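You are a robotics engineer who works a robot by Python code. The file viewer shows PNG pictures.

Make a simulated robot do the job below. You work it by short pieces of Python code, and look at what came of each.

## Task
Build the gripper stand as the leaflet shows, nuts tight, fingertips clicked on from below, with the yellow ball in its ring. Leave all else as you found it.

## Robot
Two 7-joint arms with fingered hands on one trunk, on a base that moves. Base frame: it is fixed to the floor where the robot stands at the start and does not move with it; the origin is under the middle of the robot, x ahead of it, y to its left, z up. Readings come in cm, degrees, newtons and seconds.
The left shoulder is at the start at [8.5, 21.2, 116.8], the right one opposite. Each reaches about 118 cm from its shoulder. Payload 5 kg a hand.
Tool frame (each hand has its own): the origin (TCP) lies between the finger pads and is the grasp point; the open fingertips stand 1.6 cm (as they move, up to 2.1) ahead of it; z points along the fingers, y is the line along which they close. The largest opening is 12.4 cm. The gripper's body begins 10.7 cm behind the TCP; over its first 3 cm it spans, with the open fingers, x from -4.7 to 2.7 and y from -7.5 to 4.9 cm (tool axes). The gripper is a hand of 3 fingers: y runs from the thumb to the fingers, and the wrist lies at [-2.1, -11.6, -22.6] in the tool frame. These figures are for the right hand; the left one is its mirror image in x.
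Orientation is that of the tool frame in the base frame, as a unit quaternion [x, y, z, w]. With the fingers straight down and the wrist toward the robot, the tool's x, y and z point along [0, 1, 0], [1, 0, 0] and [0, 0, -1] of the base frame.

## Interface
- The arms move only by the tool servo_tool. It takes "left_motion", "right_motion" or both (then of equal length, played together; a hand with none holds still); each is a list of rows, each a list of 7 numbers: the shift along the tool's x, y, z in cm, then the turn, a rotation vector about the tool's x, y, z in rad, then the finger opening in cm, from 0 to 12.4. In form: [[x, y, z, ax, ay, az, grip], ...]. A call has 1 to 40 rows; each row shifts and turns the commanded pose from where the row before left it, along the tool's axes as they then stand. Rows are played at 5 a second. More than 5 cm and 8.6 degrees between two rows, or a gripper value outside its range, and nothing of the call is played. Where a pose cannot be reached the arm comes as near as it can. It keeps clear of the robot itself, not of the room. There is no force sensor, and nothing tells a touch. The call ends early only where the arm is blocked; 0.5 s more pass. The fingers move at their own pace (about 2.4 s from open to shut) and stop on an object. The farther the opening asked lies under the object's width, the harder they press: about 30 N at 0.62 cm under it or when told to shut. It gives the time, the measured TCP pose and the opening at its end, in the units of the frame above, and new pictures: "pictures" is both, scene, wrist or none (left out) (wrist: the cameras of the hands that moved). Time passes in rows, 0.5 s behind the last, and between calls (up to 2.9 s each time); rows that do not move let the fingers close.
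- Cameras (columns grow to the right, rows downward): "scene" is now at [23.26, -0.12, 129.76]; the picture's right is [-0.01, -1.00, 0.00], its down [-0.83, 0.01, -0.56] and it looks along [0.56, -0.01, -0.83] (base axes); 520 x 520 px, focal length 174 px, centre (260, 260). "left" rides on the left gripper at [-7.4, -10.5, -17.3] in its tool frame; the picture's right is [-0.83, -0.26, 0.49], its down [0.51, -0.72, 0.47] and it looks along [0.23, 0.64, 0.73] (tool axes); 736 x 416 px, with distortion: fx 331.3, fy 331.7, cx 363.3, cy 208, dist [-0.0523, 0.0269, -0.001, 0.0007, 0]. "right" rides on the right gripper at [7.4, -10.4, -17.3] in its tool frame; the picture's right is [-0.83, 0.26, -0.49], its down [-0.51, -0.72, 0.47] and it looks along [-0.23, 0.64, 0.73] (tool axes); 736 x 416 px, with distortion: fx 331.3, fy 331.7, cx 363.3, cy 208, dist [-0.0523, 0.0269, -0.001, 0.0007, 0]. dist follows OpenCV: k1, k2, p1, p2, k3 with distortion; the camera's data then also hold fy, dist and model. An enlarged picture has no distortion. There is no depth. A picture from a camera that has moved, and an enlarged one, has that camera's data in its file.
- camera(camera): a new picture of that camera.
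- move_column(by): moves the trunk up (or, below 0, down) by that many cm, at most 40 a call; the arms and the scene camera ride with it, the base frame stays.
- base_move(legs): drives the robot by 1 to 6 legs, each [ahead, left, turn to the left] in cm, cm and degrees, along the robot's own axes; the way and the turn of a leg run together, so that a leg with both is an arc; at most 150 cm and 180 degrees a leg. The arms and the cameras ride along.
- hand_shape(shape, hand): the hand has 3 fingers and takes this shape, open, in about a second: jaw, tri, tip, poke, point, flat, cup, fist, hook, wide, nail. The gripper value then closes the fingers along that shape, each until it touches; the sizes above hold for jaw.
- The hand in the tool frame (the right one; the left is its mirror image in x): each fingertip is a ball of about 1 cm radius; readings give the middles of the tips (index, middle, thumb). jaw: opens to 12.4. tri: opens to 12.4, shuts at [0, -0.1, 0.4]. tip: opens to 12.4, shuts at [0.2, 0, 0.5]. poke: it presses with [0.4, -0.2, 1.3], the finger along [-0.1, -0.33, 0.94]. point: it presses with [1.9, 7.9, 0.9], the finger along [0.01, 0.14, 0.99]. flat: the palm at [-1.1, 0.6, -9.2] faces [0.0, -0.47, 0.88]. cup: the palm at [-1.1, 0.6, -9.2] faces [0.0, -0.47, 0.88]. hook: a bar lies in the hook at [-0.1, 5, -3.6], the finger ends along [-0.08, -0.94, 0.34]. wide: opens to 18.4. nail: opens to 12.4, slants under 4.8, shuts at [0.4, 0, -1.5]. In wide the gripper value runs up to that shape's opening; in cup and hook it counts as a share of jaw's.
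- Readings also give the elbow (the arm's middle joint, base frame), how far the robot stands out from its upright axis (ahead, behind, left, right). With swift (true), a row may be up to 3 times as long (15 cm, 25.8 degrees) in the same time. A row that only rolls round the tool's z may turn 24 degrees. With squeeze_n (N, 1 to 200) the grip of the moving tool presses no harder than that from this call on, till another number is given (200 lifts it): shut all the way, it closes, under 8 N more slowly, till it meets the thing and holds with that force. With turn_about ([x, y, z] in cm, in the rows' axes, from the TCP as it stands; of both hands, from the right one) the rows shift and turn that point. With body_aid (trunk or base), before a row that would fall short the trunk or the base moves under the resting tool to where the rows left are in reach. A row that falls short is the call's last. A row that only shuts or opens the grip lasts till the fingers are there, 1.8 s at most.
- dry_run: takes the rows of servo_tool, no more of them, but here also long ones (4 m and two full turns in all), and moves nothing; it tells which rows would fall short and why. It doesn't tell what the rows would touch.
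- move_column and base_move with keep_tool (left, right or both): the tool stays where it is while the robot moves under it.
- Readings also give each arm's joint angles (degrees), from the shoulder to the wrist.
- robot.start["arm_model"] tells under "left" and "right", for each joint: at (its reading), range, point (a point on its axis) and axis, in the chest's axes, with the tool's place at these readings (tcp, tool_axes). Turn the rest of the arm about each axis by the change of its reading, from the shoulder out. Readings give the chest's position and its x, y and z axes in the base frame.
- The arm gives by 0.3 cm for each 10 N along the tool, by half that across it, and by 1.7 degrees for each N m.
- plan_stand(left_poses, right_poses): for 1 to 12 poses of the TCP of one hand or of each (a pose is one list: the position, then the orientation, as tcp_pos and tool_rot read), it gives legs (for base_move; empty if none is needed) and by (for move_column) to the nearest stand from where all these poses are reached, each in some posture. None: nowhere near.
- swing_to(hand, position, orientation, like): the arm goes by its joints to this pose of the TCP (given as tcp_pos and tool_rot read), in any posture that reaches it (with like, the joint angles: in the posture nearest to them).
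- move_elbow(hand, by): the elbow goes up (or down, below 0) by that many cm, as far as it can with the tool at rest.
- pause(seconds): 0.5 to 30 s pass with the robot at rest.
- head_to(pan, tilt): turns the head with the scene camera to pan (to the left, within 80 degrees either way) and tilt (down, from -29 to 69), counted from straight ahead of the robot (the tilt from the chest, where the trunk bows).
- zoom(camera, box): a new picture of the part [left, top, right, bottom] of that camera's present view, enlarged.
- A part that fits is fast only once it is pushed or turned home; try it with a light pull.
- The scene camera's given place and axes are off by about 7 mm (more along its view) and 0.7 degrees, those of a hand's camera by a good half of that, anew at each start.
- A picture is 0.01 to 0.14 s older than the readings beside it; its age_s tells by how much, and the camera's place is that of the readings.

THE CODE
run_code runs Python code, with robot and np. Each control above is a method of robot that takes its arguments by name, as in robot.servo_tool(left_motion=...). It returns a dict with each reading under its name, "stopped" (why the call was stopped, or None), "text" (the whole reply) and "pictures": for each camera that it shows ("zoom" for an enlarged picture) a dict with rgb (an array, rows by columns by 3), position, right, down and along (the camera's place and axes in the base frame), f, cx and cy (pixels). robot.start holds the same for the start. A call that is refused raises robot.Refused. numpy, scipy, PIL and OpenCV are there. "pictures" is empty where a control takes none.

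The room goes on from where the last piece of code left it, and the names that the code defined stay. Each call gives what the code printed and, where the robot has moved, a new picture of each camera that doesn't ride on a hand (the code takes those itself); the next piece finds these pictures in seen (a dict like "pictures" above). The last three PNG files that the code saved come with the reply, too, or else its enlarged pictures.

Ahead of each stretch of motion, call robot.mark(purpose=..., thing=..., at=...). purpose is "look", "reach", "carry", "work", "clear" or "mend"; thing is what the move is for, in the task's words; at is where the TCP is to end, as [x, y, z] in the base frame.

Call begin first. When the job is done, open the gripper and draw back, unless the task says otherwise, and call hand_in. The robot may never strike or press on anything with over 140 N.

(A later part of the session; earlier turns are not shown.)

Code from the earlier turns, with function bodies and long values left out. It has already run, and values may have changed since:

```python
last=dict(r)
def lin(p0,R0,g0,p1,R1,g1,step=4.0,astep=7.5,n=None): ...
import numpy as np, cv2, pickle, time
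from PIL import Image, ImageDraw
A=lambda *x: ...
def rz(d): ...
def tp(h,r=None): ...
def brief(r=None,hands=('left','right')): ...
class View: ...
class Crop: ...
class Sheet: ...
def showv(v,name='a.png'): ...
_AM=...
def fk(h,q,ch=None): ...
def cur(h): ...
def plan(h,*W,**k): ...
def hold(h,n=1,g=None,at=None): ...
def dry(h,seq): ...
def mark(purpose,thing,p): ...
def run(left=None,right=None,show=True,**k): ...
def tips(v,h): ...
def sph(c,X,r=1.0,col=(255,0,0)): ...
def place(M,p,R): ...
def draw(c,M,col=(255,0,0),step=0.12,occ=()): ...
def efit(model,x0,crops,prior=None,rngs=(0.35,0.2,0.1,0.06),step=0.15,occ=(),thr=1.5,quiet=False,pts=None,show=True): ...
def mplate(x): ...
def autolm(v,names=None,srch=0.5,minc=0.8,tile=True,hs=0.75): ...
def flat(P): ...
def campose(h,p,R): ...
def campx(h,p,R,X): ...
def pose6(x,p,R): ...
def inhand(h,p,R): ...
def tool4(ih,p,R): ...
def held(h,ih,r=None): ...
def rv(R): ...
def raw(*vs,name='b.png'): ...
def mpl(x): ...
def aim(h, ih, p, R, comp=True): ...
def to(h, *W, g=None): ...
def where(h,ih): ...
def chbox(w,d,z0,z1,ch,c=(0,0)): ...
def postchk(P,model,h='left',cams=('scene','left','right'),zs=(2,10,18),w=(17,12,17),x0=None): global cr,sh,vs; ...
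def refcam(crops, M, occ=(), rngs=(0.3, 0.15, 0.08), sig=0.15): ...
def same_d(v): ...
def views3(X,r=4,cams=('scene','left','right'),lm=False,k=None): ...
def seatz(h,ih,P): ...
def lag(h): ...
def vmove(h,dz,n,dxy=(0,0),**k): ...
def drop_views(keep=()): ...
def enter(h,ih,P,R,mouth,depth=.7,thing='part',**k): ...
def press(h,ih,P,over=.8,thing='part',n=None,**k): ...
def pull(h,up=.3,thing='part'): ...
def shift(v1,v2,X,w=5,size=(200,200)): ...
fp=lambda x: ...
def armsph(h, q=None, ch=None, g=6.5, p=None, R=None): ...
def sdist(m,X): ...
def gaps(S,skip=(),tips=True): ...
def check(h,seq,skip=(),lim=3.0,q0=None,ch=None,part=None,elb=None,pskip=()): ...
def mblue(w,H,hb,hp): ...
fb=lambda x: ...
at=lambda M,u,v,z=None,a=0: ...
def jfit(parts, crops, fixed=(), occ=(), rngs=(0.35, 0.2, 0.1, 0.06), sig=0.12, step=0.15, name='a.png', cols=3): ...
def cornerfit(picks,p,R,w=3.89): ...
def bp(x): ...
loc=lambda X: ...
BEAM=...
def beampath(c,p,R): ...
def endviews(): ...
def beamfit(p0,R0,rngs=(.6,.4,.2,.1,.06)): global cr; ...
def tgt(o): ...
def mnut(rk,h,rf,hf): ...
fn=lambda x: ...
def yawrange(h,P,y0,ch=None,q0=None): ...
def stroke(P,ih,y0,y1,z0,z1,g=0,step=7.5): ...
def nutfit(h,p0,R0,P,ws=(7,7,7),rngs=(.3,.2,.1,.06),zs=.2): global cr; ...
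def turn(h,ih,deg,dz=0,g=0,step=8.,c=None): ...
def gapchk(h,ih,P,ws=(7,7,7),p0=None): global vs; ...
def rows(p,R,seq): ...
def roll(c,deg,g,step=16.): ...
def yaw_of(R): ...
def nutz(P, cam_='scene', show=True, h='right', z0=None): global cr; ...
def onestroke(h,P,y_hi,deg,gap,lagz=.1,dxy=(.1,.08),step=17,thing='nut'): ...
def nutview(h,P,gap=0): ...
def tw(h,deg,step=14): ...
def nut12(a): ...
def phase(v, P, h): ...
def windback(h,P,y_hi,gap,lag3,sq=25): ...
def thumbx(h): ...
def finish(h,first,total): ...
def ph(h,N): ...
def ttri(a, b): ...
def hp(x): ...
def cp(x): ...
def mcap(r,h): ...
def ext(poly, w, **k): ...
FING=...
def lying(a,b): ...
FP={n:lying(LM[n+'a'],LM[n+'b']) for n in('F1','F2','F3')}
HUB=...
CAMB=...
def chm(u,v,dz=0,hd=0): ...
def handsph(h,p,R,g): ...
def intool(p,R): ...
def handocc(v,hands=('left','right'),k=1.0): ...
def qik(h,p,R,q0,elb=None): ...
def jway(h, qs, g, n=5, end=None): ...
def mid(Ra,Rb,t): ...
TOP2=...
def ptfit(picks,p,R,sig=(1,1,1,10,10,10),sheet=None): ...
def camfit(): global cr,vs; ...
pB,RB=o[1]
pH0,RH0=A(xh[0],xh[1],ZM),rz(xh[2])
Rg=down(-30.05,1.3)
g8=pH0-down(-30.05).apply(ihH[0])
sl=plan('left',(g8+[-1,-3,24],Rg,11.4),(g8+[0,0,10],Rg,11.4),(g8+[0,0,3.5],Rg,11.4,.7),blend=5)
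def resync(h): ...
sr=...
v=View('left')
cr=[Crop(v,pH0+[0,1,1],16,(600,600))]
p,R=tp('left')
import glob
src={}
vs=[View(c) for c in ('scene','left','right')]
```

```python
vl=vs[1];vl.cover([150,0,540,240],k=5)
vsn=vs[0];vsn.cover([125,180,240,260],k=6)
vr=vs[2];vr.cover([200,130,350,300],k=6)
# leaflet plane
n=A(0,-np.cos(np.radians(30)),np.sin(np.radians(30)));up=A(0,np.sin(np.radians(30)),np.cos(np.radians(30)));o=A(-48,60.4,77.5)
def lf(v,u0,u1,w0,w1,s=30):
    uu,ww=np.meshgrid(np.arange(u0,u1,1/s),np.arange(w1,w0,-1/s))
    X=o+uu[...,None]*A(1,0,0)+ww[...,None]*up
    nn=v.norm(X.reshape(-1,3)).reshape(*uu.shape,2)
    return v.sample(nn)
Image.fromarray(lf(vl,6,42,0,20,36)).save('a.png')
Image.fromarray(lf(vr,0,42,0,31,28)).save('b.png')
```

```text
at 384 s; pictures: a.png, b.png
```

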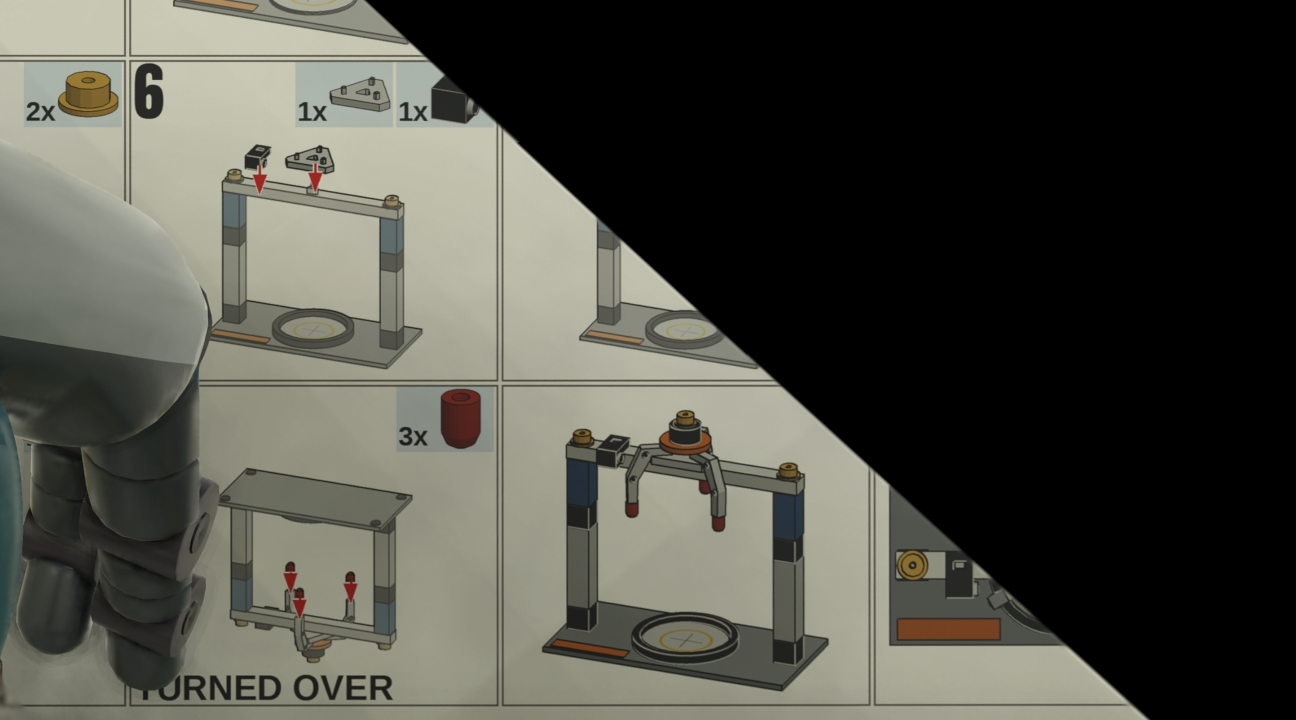

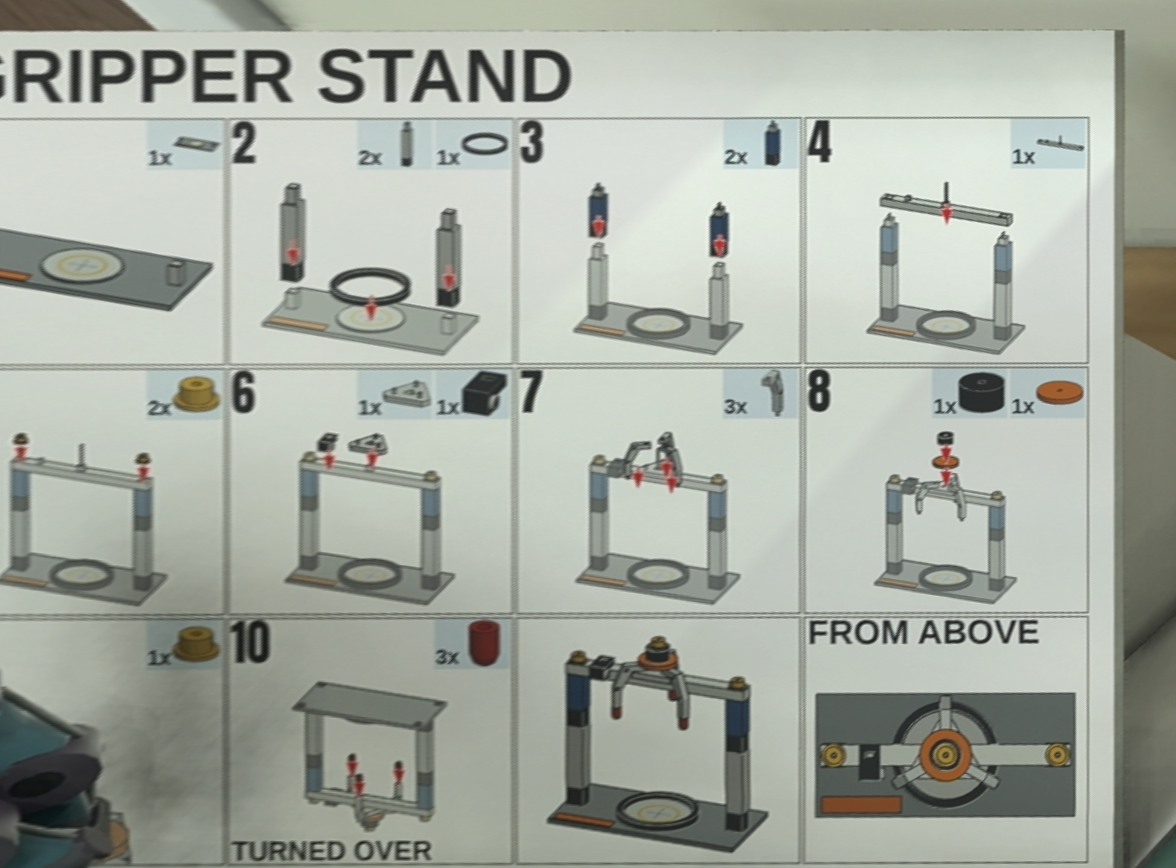

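```python
print(g8,CMD['left'][0],GRIP)
c=cur('left')
tgt=A(g8)+[0.0,-0.1,0.05]
s=lin(c[0],c[1],c[2],tgt+[0,0,1.6],Rg,10.9,n=3)+lin(tgt+[0,0,1.6],Rg,10.9,tgt,Rg,10.9,n=3)
mark('reach','hub',tgt)
run(left=s)
print(last['left_fingertips'])
vl=View('left');same_d(vl);vl.look([pH0],7,2.5);vr=View('right');same_d(vr);vr.look([pH0],7,6)
Mh=place(HUB,pH0,rz(29.95))
cs=[Crop(v,A(pH0)+[0,1,1],20,(640,640),gamma=.8) for v in (vl,vr)]
for c_ in cs: draw(c_,Mh)
sh=Sheet(cs,2)
```

```text
[-42.62  53.12  78.76] [-42.62  53.12  82.26] {'left': np.float64(11.4), 'right': np.float64(5.6)}
stopped: None | t 385.5 base [-0.42, -13.25, 54.6] trunk [-51.0, 5.4]
  left [-42.45  53.09  78.97] y [0.507, 0.862, 0.027] z [0.015, 0.023, -1.0] w 10.89 jaw elb [-59.   9. 127.] J [95, 74, -114, 91, 109, -17, -32]
   err left (array([0.17, 0.07, 0.16]), array([ 0.18, -0.2 , -0.41]))
[[-0.81, 6.35, 0.52], [1.59, 6.3, 0.48], [-0.01, -6.61, 0.33]]
at 385 s; pictures: scene, a.png
```

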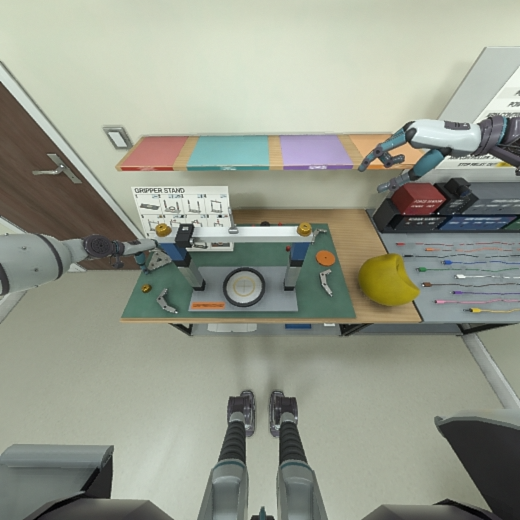

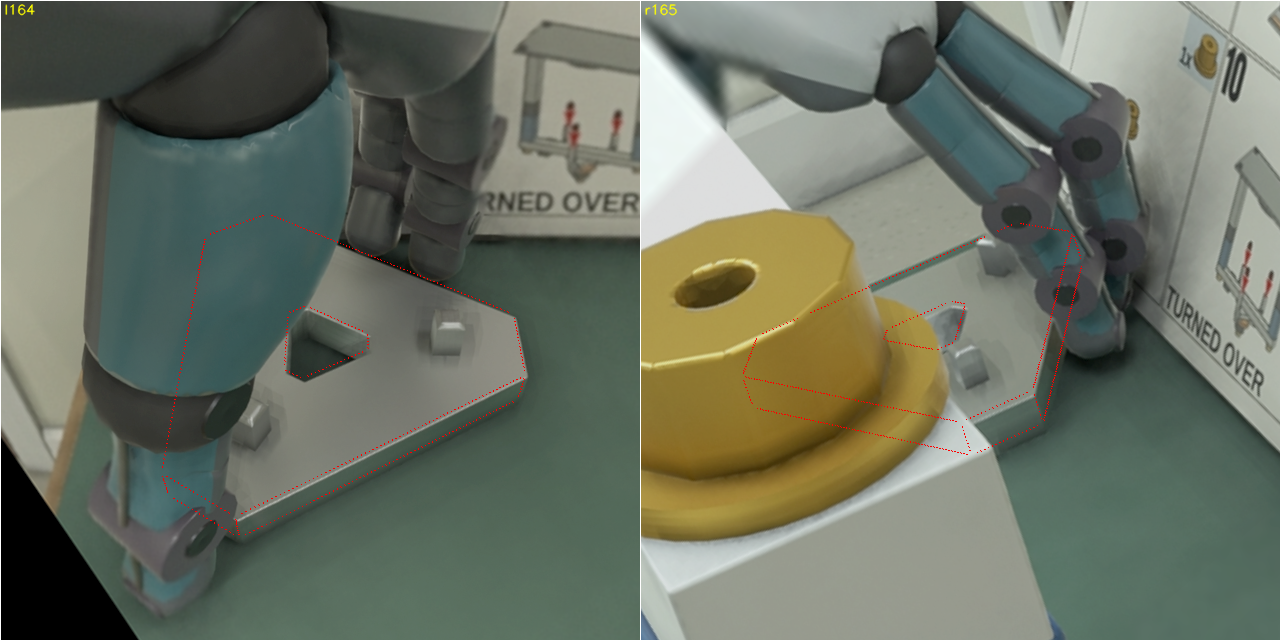

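```python
mark('reach','hub',cur('left')[0])
run(left=hold('left',2,8.0),squeeze_n=22)
print(last['left_fingertips'])
vl=View('left');same_d(vl);vl.look([pH0],7,2.5);vr=View('right');same_d(vr);vr.look([pH0],7,6)
cs=[Crop(v,A(pH0)+[0,1,1],20,(640,640),gamma=.8) for v in (vl,vr)]
for c_ in cs: draw(c_,Mh)
sh=Sheet(cs,2)
```

```text
stopped: None | t 386.6 base [-0.42, -13.25, 54.6] trunk [-51.0, 5.4]
  left [-42.46  53.14  78.92] y [0.507, 0.862, 0.025] z [0.015, 0.021, -1.0] w 9.66 jaw elb [-59.   9. 128.] J [95, 74, -114, 91, 108, -17, -31]
   err left (array([0.16, 0.12, 0.11]), array([ 0.06, -0.21, -0.41]))
[[-0.91, 5.75, 0.55], [1.58, 5.73, 0.52], [0.06, -5.82, 0.4]]
at 387 s; pictures: scene, a.png
```

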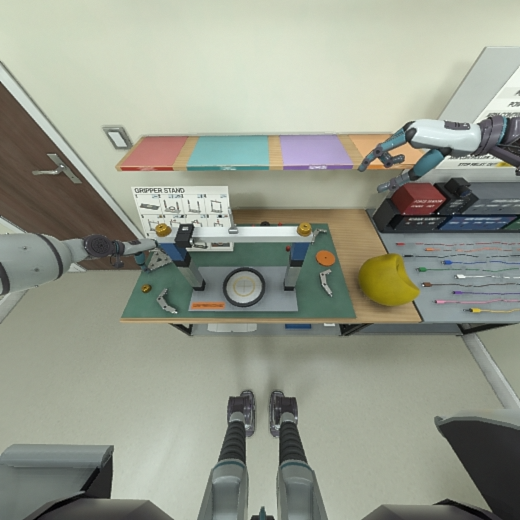

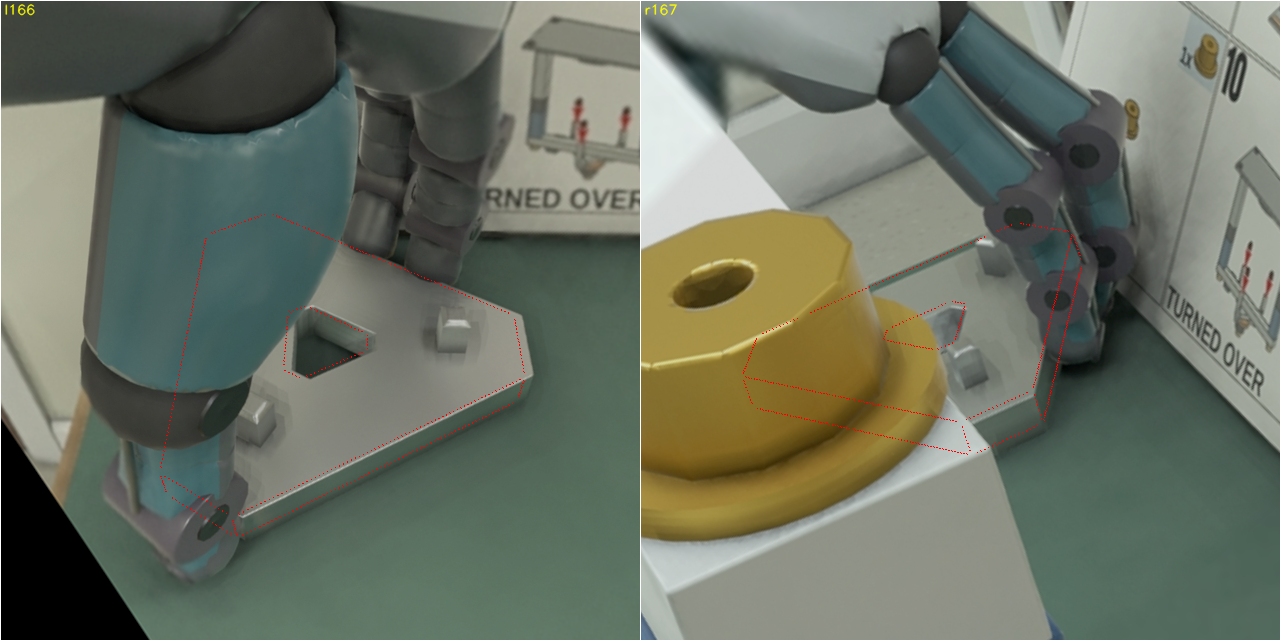

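```python
cs=[Crop(vl,A(pH0)+[0,0,1],16,(640,640),gamma=.8)]
occ=handocc(vl,('left',),1.15)
(pH1,RH1),=jfit([(HUB,A(pH0),rz(29.95),(.3,.3,.02,.1,.1,2))],cs,occ=occ,sig=.05)
draw(cs[0],place(HUB,pH1,RH1),occ=occ);sh=Sheet(cs,1)
ihH=inhand('left',pH1,RH1);print(ihH[0],rv(RH1))
OBST.pop('hub',None)
print(pB,rv(RB))
PH=A(pB)+RB.apply([0,0,2.49]);print(PH)
a,Ra=tool4(ihH,PH+[0,0,9.3],RB);print(a,Ra.as_matrix())
c=cur('left')
s=plan('left',(c[0]+[0,-.6,4],c[1],c[2],.5),(A(-40,46,104),c[1],c[2]),(A(-30,41,122),mid(c[1],Ra,.5),c[2]),(a+[-6,0,1.0],Ra,c[2]),(a,Ra,c[2],.5),blend=6)
q=check('left',s,part=(HUB,ihH),pskip=('table',));dry('left',s)
```

```text
part 0 [-42.25  54.04  77.46] tilt/turn [-0.02 -0.    0.42] moved [ 0.23 -0.01 -0.  ] axis [-0.0, 0.0, 1.0]
  cams [ 0.   -0.01]
[0.28 0.84 1.48] [-0.02  0.   30.37]
[ -0.37  39.9  110.36] [-0.   -0.11  0.35]
[ -0.37  39.9  112.85]
[ -1.01  39.22 123.61] [[-0.49  0.87  0.03]
 [ 0.87  0.49  0.01]
 [-0.    0.03 -1.  ]]
left 25 rows ikerr 0.0 end J [107.  59. -68. 133.  94. -68.  16.] elb [-53.  22. 133.] | gaps: leaflet* 0.7(PART@0), leaflet 1.5(tip@0), beam 2.1(tip@22), table 2.6(thumb@0), beam* 2.7(PART@21)
left 25 rows: every row is in reach
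left fingertips at the last pose, as now bent (base frame): [[27.3, 31.2, 123.3], [27.6, 33.7, 123.3], [16.0, 33.3, 123.1]]
at 387 s; pictures: scene, a.png
```

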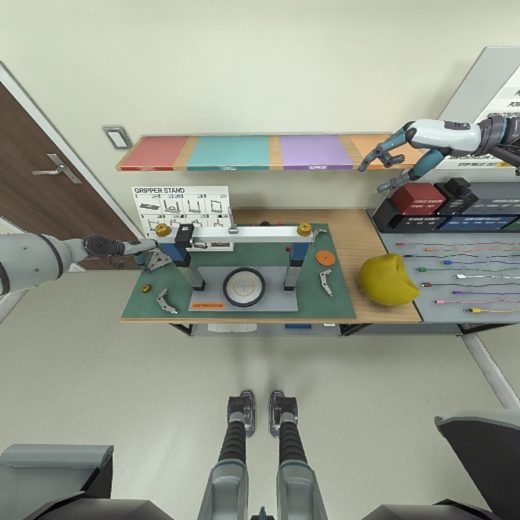

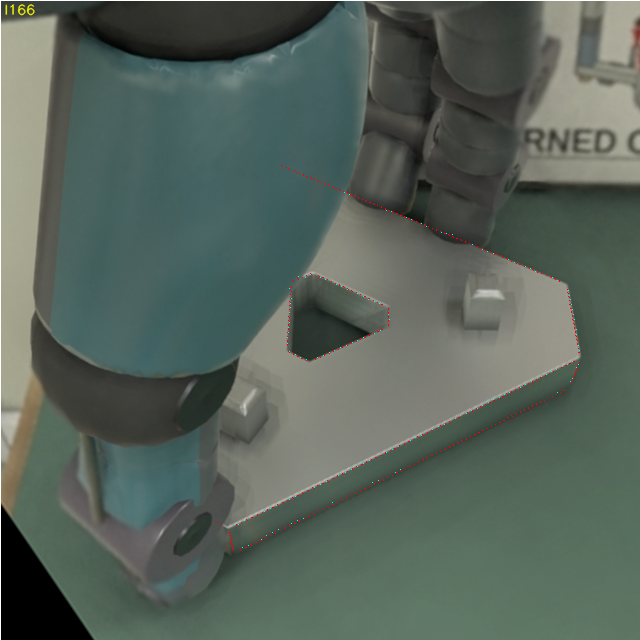

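```python
mark('carry','hub',a)
run(left=s)
print(last['left_fingertips']);where('left',ihH)
pp,Rp=held('left',ihH)
V=views3([pp+[0,0,-1],PH+[0,0,1]],7)
cs=[Crop(v,pp+[0,0,-3.5],20,(560,560),gamma=.8) for v in V]
for c_ in cs: draw(c_,place(HUB,pp,Rp)+place(TOP2,pB,RB))
sh=Sheet(cs,3);raw(V[1],V[2])
```

```text
stopped: None | t 392.2 base [-0.42, -13.25, 54.6] trunk [-51.0, 5.4]
  left [ -1.16  39.26 123.63] y [0.87, 0.493, 0.03] z [0.029, 0.01, -1.0] w 9.56 jaw elb [-54.  18. 142.] J [131, 60, -95, 133, 100, -56, 14]
   err left (array([-0.16,  0.04,  0.02]), array([-0.04, -0.19,  0.01]))
[[-0.91, 5.48, 0.56], [1.47, 5.61, 0.49], [0.06, -5.82, 0.4]]
   part [ -0.53  39.93 122.17] [-0.04 -0.3   0.36]
at 392 s; pictures: scene, a.png, b.png
```

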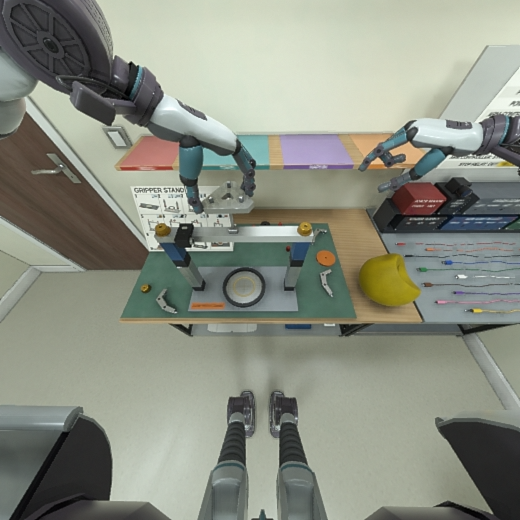

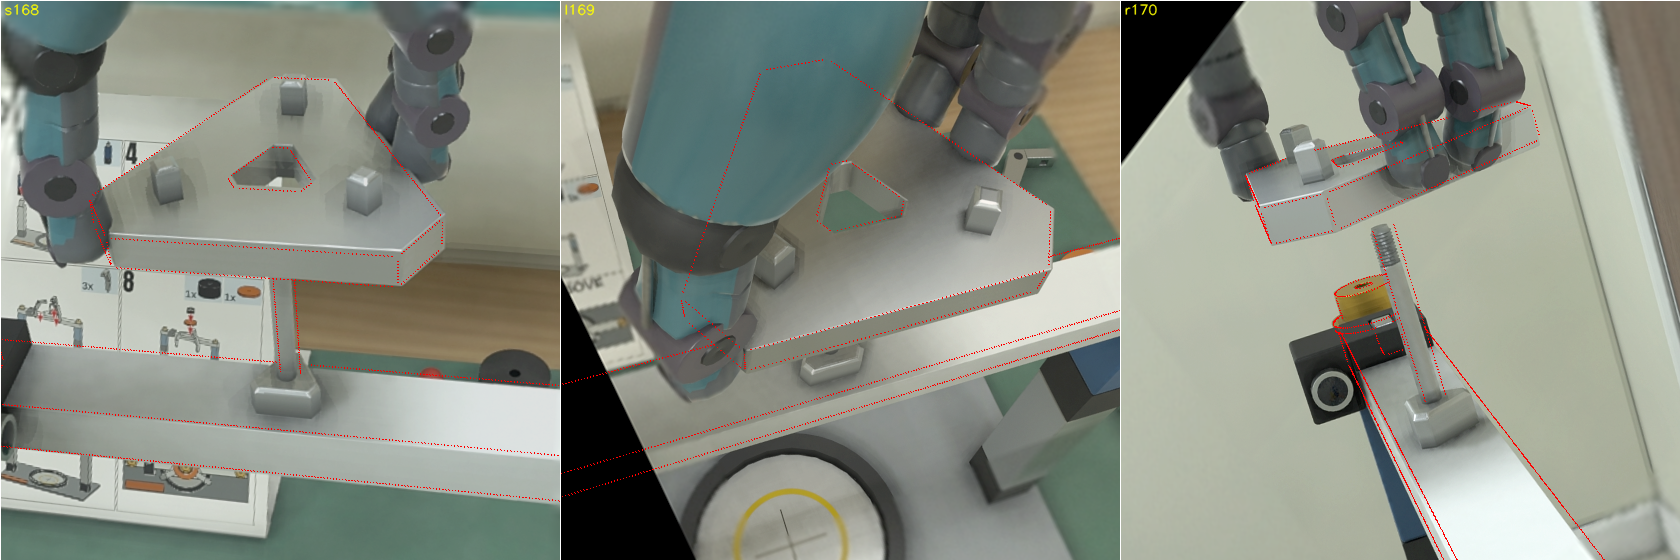

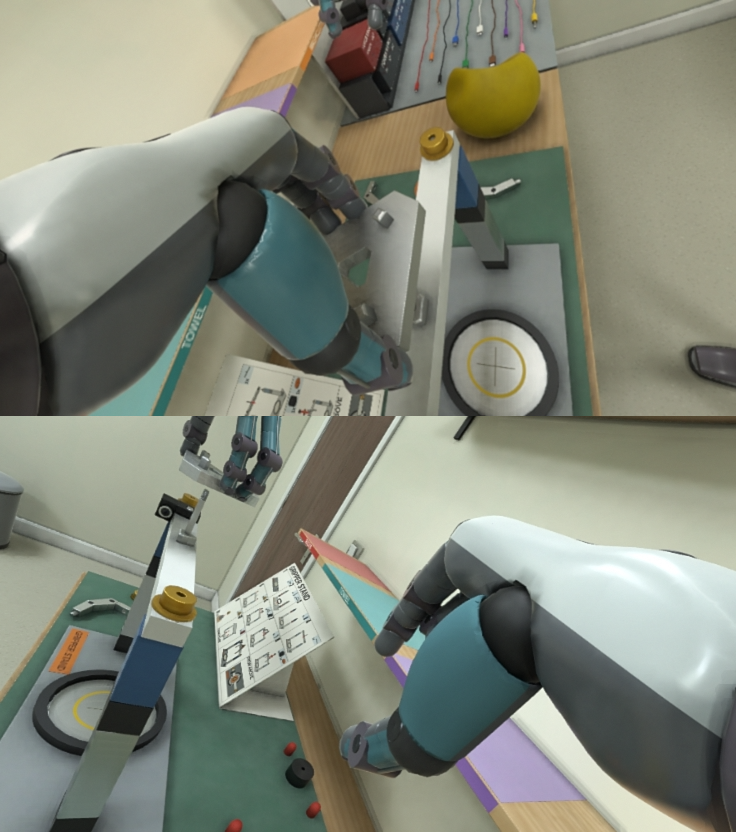

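```python
occ={}
print(src['efit'][1])
for m in BEAM: print(m['poly'].min(0),m['poly'].max(0),m['z0'],m['z1'],m['p'],m['edges'])
```

```text
(model, x0, crops, prior=None, rngs=(0.35, 0.2, 0.1, 0.06), step=0.15, occ=(), thr=1.5, quiet=False, pts=None, show=True)
[-21.2  -1.8] [21.2  1.8] 0 2.49 [0. 0. 0.] all
[17.78 -1.24] [20.26  1.24] 2.49 2.49 [0. 0. 0.] t
[-20.26  -1.24] [-17.78   1.24] 2.49 2.49 [0. 0. 0.] t
[-1.33 -0.92] [1.33 1.38] 2.49 3.6 [0. 0. 0.] 
[-0.39 -0.39] [0.39 0.39] 3.6 10.5 [0. 0. 0.] V
[-13.57  -0.5 ] [-11.97   0.5 ] 2.49 3.5 [0. 0. 0.]
at 392 s; pictures: none, as the robot has not moved
```

```python
a,Ra=aim('left',ihH,PH+[-.05,-.08,1.9],RB)
c=cur('left');s=plan('left',(a,Ra,c[2],.55))
mark('carry','hub',a);run(left=s)
where('left',ihH);pp,Rp=held('left',ihH)
V=views3([PH+[0,0,2]],7)
cs=[Crop(v,PH+[0,0,2],17,(560,560),gamma=.8) for v in V]
occ=handocc(V[1],('left',),1.15)+place(CAMB,*CAMP) if 'CAMP' in globals() else handocc(V[1],('left',),1.15)
(p1,R1),(pb,Rb)=jfit([(HUB,pp,Rp,(.3,.3,.3,1.5,1.5,2)),(BEAM,A(pB),RB,(.25,.25,.05,.3,.2,.5))],cs,occ=occ)
print('hub rel beam',Rb.inv().apply(p1-pb),rv(Rb.inv()*R1))
```

```text
stopped: None | t 393.7 base [-0.42, -13.25, 54.6] trunk [-51.0, 5.4]
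  left [ -1.07  39.2  116.24] y [0.87, 0.493, 0.021] z [0.02, 0.008, -1.0] w 9.55 jaw elb [-54.  20. 139.] J [124, 61, -99, 135, 89, -51, 17]
   err left (array([-0.17,  0.1 ,  0.05]), array([-0.2 ,  0.12,  0.03]))
   part [ -0.45  39.87 114.77] [-0.16  0.19  0.36]
  part 0 [ -0.41  39.82 114.81] tilt/turn [-0.78 -0.53 -0.49] moved [ 0.04 -0.05  0.03] axis [-0.006, 0.016, 1.0]
  part 1 [ -0.52  39.76 110.3 ] tilt/turn [ 0.07  0.09 -0.17] moved [-0.15 -0.13 -0.06] axis [-0.0, -0.001, 1.0]
  cams [-0.03 -0.06  0.12 -0.14  0.08  0.02]
hub rel beam [0.12 0.07 4.51] [-1.01 -0.3  -0.3 ]
at 394 s; pictures: scene, a.png
```

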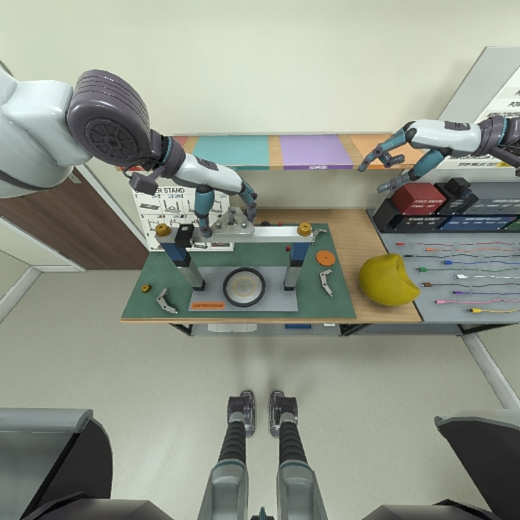

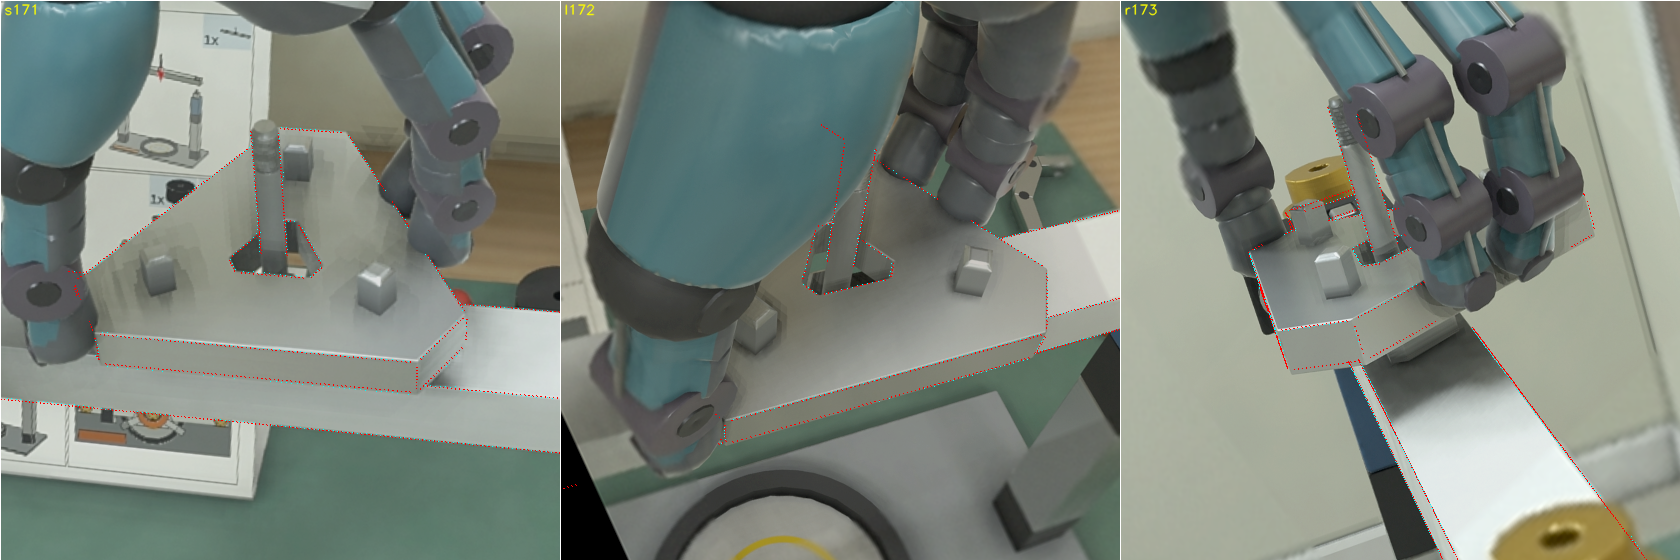

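```python
ihH=inhand('left',p1,R1);PH=pb+Rb.apply([0,0,2.49]);RHb=rz(rv(Rb)[2])
print(PH,rv(RHb))
ok=enter('left',ihH,PH,RHb,1.1,.65,'hub');print(ok)
```

```text
[ -0.52  39.76 112.79] [0.   0.   0.17]
entered: part-seat [ 0.06 -0.16  0.53] [ 0.03 -0.2  -0.29] err [-0.12 -0.06  0.13] [-0.17 -0.08 -0.27] lag change 0.08 w 9.49
True
at 395 s; pictures: scene
```

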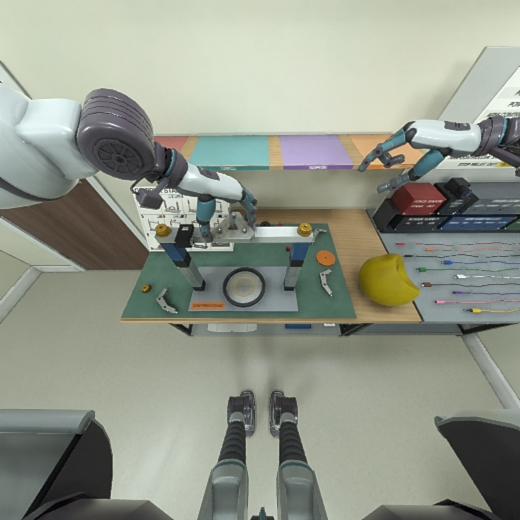

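```python
press('left',ihH,PH,.35,'hub')
pp,Rp=held('left',ihH)
V=views3([PH+[0,0,2]],7)
cs=[Crop(v,PH+[0,0,1.5],17,(560,560),gamma=.8) for v in V]
occ=handocc(V[1],('left',),1.15)
(p1,R1),(pb,Rb)=jfit([(HUB,pp,Rp,(.3,.3,.3,1.5,1.5,2)),(BEAM,pb,Rb,(.25,.25,.05,.3,.2,.5))],cs,occ=occ)
print('hub rel beam',Rb.inv().apply(p1-pb),rv(Rb.inv()*R1))
```

```text
pressed: part-seat [0.07 0.01 0.06] err [-0.11  0.11  0.53] [-0.26  0.06 -0.18] w 9.44
  part 0 [ -0.46  39.76 112.93] tilt/turn [0.13 0.46 0.49] moved [-0.01 -0.01  0.08] axis [0.007, -0.001, 1.0]
  part 1 [ -0.46  39.76 110.23] tilt/turn [ 0.23 -0.18  0.18] moved [ 0.06 -0.01 -0.07] axis [-0.004, -0.005, 1.0]
  cams [ 0.03 -0.04  0.07  0.05  0.2   0.02]
hub rel beam [0.01 0.02 2.69] [-0.23  0.6   0.1 ]
at 396 s; pictures: scene, a.png
```

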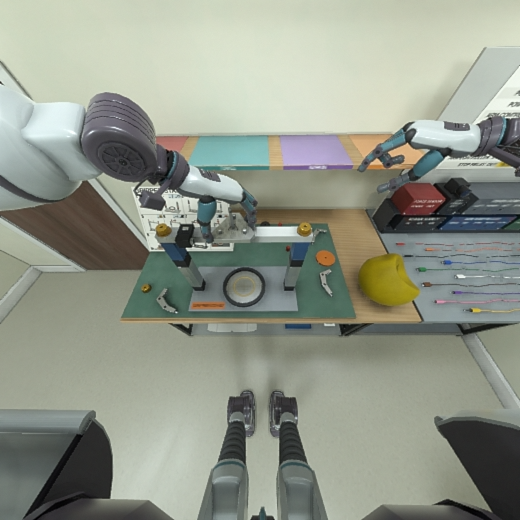

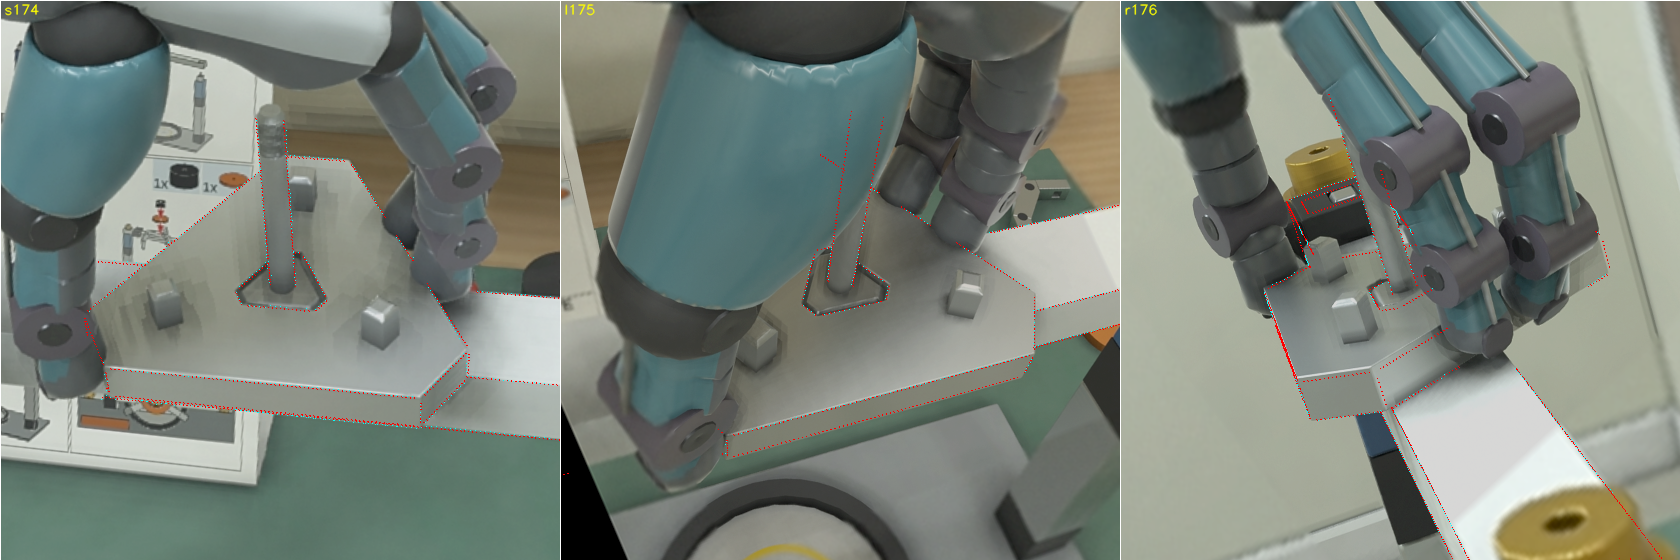

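```python
for k in ['armsph','handsph','sdist','gaps','rows','roll']:
    print(src[k][1])
print(_AM['left'][5],_AM['right'][5])
import inspect
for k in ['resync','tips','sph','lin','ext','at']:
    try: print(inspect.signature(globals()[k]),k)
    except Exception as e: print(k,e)
for k,v in OBST.items(): print(k,[ (m['poly'].min(0).round(1).tolist(),m['poly'].max(0).round(1).tolist(),m['z0'],m['z1'],m['p'].round(1).tolist()) for m in v][:4])
print(fk('left',last['left_joint angles'])[2],fk('right',last['right_joint angles'])[2])
```

```text
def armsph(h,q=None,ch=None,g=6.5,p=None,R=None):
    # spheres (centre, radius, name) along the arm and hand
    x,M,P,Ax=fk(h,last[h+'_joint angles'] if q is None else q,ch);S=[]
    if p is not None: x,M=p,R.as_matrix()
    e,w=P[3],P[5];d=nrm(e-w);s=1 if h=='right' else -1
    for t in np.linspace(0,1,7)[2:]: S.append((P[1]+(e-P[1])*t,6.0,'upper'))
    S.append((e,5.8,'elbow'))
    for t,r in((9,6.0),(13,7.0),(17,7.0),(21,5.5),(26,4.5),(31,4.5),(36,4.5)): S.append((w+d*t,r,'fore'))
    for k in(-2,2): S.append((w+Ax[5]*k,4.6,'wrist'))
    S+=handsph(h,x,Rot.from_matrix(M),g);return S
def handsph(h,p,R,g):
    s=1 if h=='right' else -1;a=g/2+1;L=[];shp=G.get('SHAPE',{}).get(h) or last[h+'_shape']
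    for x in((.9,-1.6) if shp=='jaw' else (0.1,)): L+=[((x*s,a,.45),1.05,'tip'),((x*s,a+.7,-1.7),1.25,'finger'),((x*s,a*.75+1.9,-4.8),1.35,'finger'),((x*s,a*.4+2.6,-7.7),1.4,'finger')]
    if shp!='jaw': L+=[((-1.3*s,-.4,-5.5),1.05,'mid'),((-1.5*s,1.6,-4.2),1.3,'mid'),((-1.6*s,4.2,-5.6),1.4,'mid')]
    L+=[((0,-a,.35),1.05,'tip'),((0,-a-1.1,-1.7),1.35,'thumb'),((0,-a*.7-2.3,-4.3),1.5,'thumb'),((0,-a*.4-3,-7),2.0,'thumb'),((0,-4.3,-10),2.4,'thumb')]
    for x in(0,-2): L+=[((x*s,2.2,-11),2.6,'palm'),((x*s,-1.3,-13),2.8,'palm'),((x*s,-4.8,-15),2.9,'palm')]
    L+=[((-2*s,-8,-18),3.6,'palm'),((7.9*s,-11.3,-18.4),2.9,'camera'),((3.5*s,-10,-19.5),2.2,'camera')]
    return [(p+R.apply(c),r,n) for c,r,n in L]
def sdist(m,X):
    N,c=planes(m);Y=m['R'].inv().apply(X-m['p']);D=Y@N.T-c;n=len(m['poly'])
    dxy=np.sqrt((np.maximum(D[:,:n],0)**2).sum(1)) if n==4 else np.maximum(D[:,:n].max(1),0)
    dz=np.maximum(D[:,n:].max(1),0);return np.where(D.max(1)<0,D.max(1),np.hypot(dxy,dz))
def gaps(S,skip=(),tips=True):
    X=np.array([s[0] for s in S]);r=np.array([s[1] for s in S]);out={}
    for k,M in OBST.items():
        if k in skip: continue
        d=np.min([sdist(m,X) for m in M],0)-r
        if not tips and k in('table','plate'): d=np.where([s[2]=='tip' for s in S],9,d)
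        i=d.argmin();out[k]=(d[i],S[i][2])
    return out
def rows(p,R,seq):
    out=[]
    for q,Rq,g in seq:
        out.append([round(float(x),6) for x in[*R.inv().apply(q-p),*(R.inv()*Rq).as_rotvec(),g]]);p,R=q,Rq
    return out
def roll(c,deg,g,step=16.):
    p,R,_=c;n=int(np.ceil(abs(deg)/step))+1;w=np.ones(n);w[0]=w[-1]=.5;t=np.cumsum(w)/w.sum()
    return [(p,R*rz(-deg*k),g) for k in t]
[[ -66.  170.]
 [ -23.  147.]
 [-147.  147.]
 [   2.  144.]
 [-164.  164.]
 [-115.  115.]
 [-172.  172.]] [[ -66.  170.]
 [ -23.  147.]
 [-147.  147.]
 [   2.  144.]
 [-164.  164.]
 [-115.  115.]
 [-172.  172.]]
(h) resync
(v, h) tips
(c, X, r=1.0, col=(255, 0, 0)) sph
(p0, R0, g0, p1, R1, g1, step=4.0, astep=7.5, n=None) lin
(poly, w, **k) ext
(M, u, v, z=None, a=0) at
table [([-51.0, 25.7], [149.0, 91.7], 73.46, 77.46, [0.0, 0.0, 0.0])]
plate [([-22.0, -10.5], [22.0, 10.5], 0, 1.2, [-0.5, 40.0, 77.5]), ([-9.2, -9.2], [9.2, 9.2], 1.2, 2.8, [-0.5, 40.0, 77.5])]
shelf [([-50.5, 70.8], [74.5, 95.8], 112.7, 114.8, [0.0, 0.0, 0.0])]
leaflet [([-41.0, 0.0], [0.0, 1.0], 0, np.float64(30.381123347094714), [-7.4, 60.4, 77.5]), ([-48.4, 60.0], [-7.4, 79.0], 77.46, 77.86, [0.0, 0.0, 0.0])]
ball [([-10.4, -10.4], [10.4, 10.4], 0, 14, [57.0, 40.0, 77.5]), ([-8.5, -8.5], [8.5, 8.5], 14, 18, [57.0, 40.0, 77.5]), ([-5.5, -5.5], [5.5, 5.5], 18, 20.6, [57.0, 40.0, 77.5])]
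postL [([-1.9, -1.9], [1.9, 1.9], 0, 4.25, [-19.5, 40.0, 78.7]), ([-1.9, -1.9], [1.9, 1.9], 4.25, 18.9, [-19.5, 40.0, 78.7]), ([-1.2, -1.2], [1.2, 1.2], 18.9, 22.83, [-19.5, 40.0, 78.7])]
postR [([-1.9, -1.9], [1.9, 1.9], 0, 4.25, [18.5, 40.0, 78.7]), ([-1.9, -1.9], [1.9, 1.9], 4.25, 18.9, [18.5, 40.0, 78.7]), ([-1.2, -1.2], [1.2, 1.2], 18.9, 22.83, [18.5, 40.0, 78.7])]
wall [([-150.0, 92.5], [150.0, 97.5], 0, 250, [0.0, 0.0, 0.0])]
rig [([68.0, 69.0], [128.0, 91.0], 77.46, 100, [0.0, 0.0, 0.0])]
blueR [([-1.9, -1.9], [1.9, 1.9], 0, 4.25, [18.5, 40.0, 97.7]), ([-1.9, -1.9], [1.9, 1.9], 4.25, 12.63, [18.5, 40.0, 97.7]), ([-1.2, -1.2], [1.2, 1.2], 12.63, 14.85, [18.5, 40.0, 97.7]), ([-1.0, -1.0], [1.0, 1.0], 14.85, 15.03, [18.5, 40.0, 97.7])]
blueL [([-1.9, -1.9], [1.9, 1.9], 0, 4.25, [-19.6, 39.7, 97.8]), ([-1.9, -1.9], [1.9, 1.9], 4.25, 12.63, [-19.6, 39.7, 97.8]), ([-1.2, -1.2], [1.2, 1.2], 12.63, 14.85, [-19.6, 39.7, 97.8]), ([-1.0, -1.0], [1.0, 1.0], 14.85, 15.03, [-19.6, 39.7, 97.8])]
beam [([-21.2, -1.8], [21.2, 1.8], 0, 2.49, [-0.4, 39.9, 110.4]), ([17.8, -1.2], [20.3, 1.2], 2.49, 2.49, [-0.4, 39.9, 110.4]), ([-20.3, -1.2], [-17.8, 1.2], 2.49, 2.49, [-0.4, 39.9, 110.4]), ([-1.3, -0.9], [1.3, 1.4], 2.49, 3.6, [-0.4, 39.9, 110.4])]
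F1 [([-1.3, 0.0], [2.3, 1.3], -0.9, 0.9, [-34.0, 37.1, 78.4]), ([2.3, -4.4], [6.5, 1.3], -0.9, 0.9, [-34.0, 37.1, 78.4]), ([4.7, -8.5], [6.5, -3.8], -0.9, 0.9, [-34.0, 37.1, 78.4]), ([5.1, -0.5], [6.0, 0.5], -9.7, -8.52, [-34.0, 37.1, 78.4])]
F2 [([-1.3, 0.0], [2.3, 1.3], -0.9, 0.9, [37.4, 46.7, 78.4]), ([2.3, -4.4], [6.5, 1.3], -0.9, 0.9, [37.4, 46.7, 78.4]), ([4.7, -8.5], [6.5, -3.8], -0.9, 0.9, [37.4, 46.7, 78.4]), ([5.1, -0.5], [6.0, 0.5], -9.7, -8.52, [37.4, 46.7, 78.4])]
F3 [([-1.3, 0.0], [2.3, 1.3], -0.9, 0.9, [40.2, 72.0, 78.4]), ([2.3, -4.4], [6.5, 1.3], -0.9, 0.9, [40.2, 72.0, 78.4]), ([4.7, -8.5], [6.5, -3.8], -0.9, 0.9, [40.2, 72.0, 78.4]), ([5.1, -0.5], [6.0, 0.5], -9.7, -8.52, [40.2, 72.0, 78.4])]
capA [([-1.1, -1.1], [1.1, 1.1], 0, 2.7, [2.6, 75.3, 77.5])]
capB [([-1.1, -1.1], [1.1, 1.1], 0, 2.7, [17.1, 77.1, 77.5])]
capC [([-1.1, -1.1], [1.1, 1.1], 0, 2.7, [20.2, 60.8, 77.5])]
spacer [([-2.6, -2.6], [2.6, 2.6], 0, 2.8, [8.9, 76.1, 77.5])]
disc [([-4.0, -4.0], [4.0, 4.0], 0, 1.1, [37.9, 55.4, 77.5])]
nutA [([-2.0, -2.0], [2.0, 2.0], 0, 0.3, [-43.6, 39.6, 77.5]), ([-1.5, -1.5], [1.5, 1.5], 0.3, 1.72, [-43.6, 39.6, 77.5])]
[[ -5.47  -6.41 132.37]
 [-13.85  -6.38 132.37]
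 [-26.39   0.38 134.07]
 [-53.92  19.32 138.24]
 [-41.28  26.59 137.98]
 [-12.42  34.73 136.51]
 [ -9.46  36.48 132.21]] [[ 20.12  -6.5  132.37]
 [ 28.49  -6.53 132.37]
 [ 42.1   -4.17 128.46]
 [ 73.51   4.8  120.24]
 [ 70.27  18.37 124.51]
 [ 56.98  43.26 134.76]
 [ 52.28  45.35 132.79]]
at 396 s; pictures: none, as the robot has not moved
```

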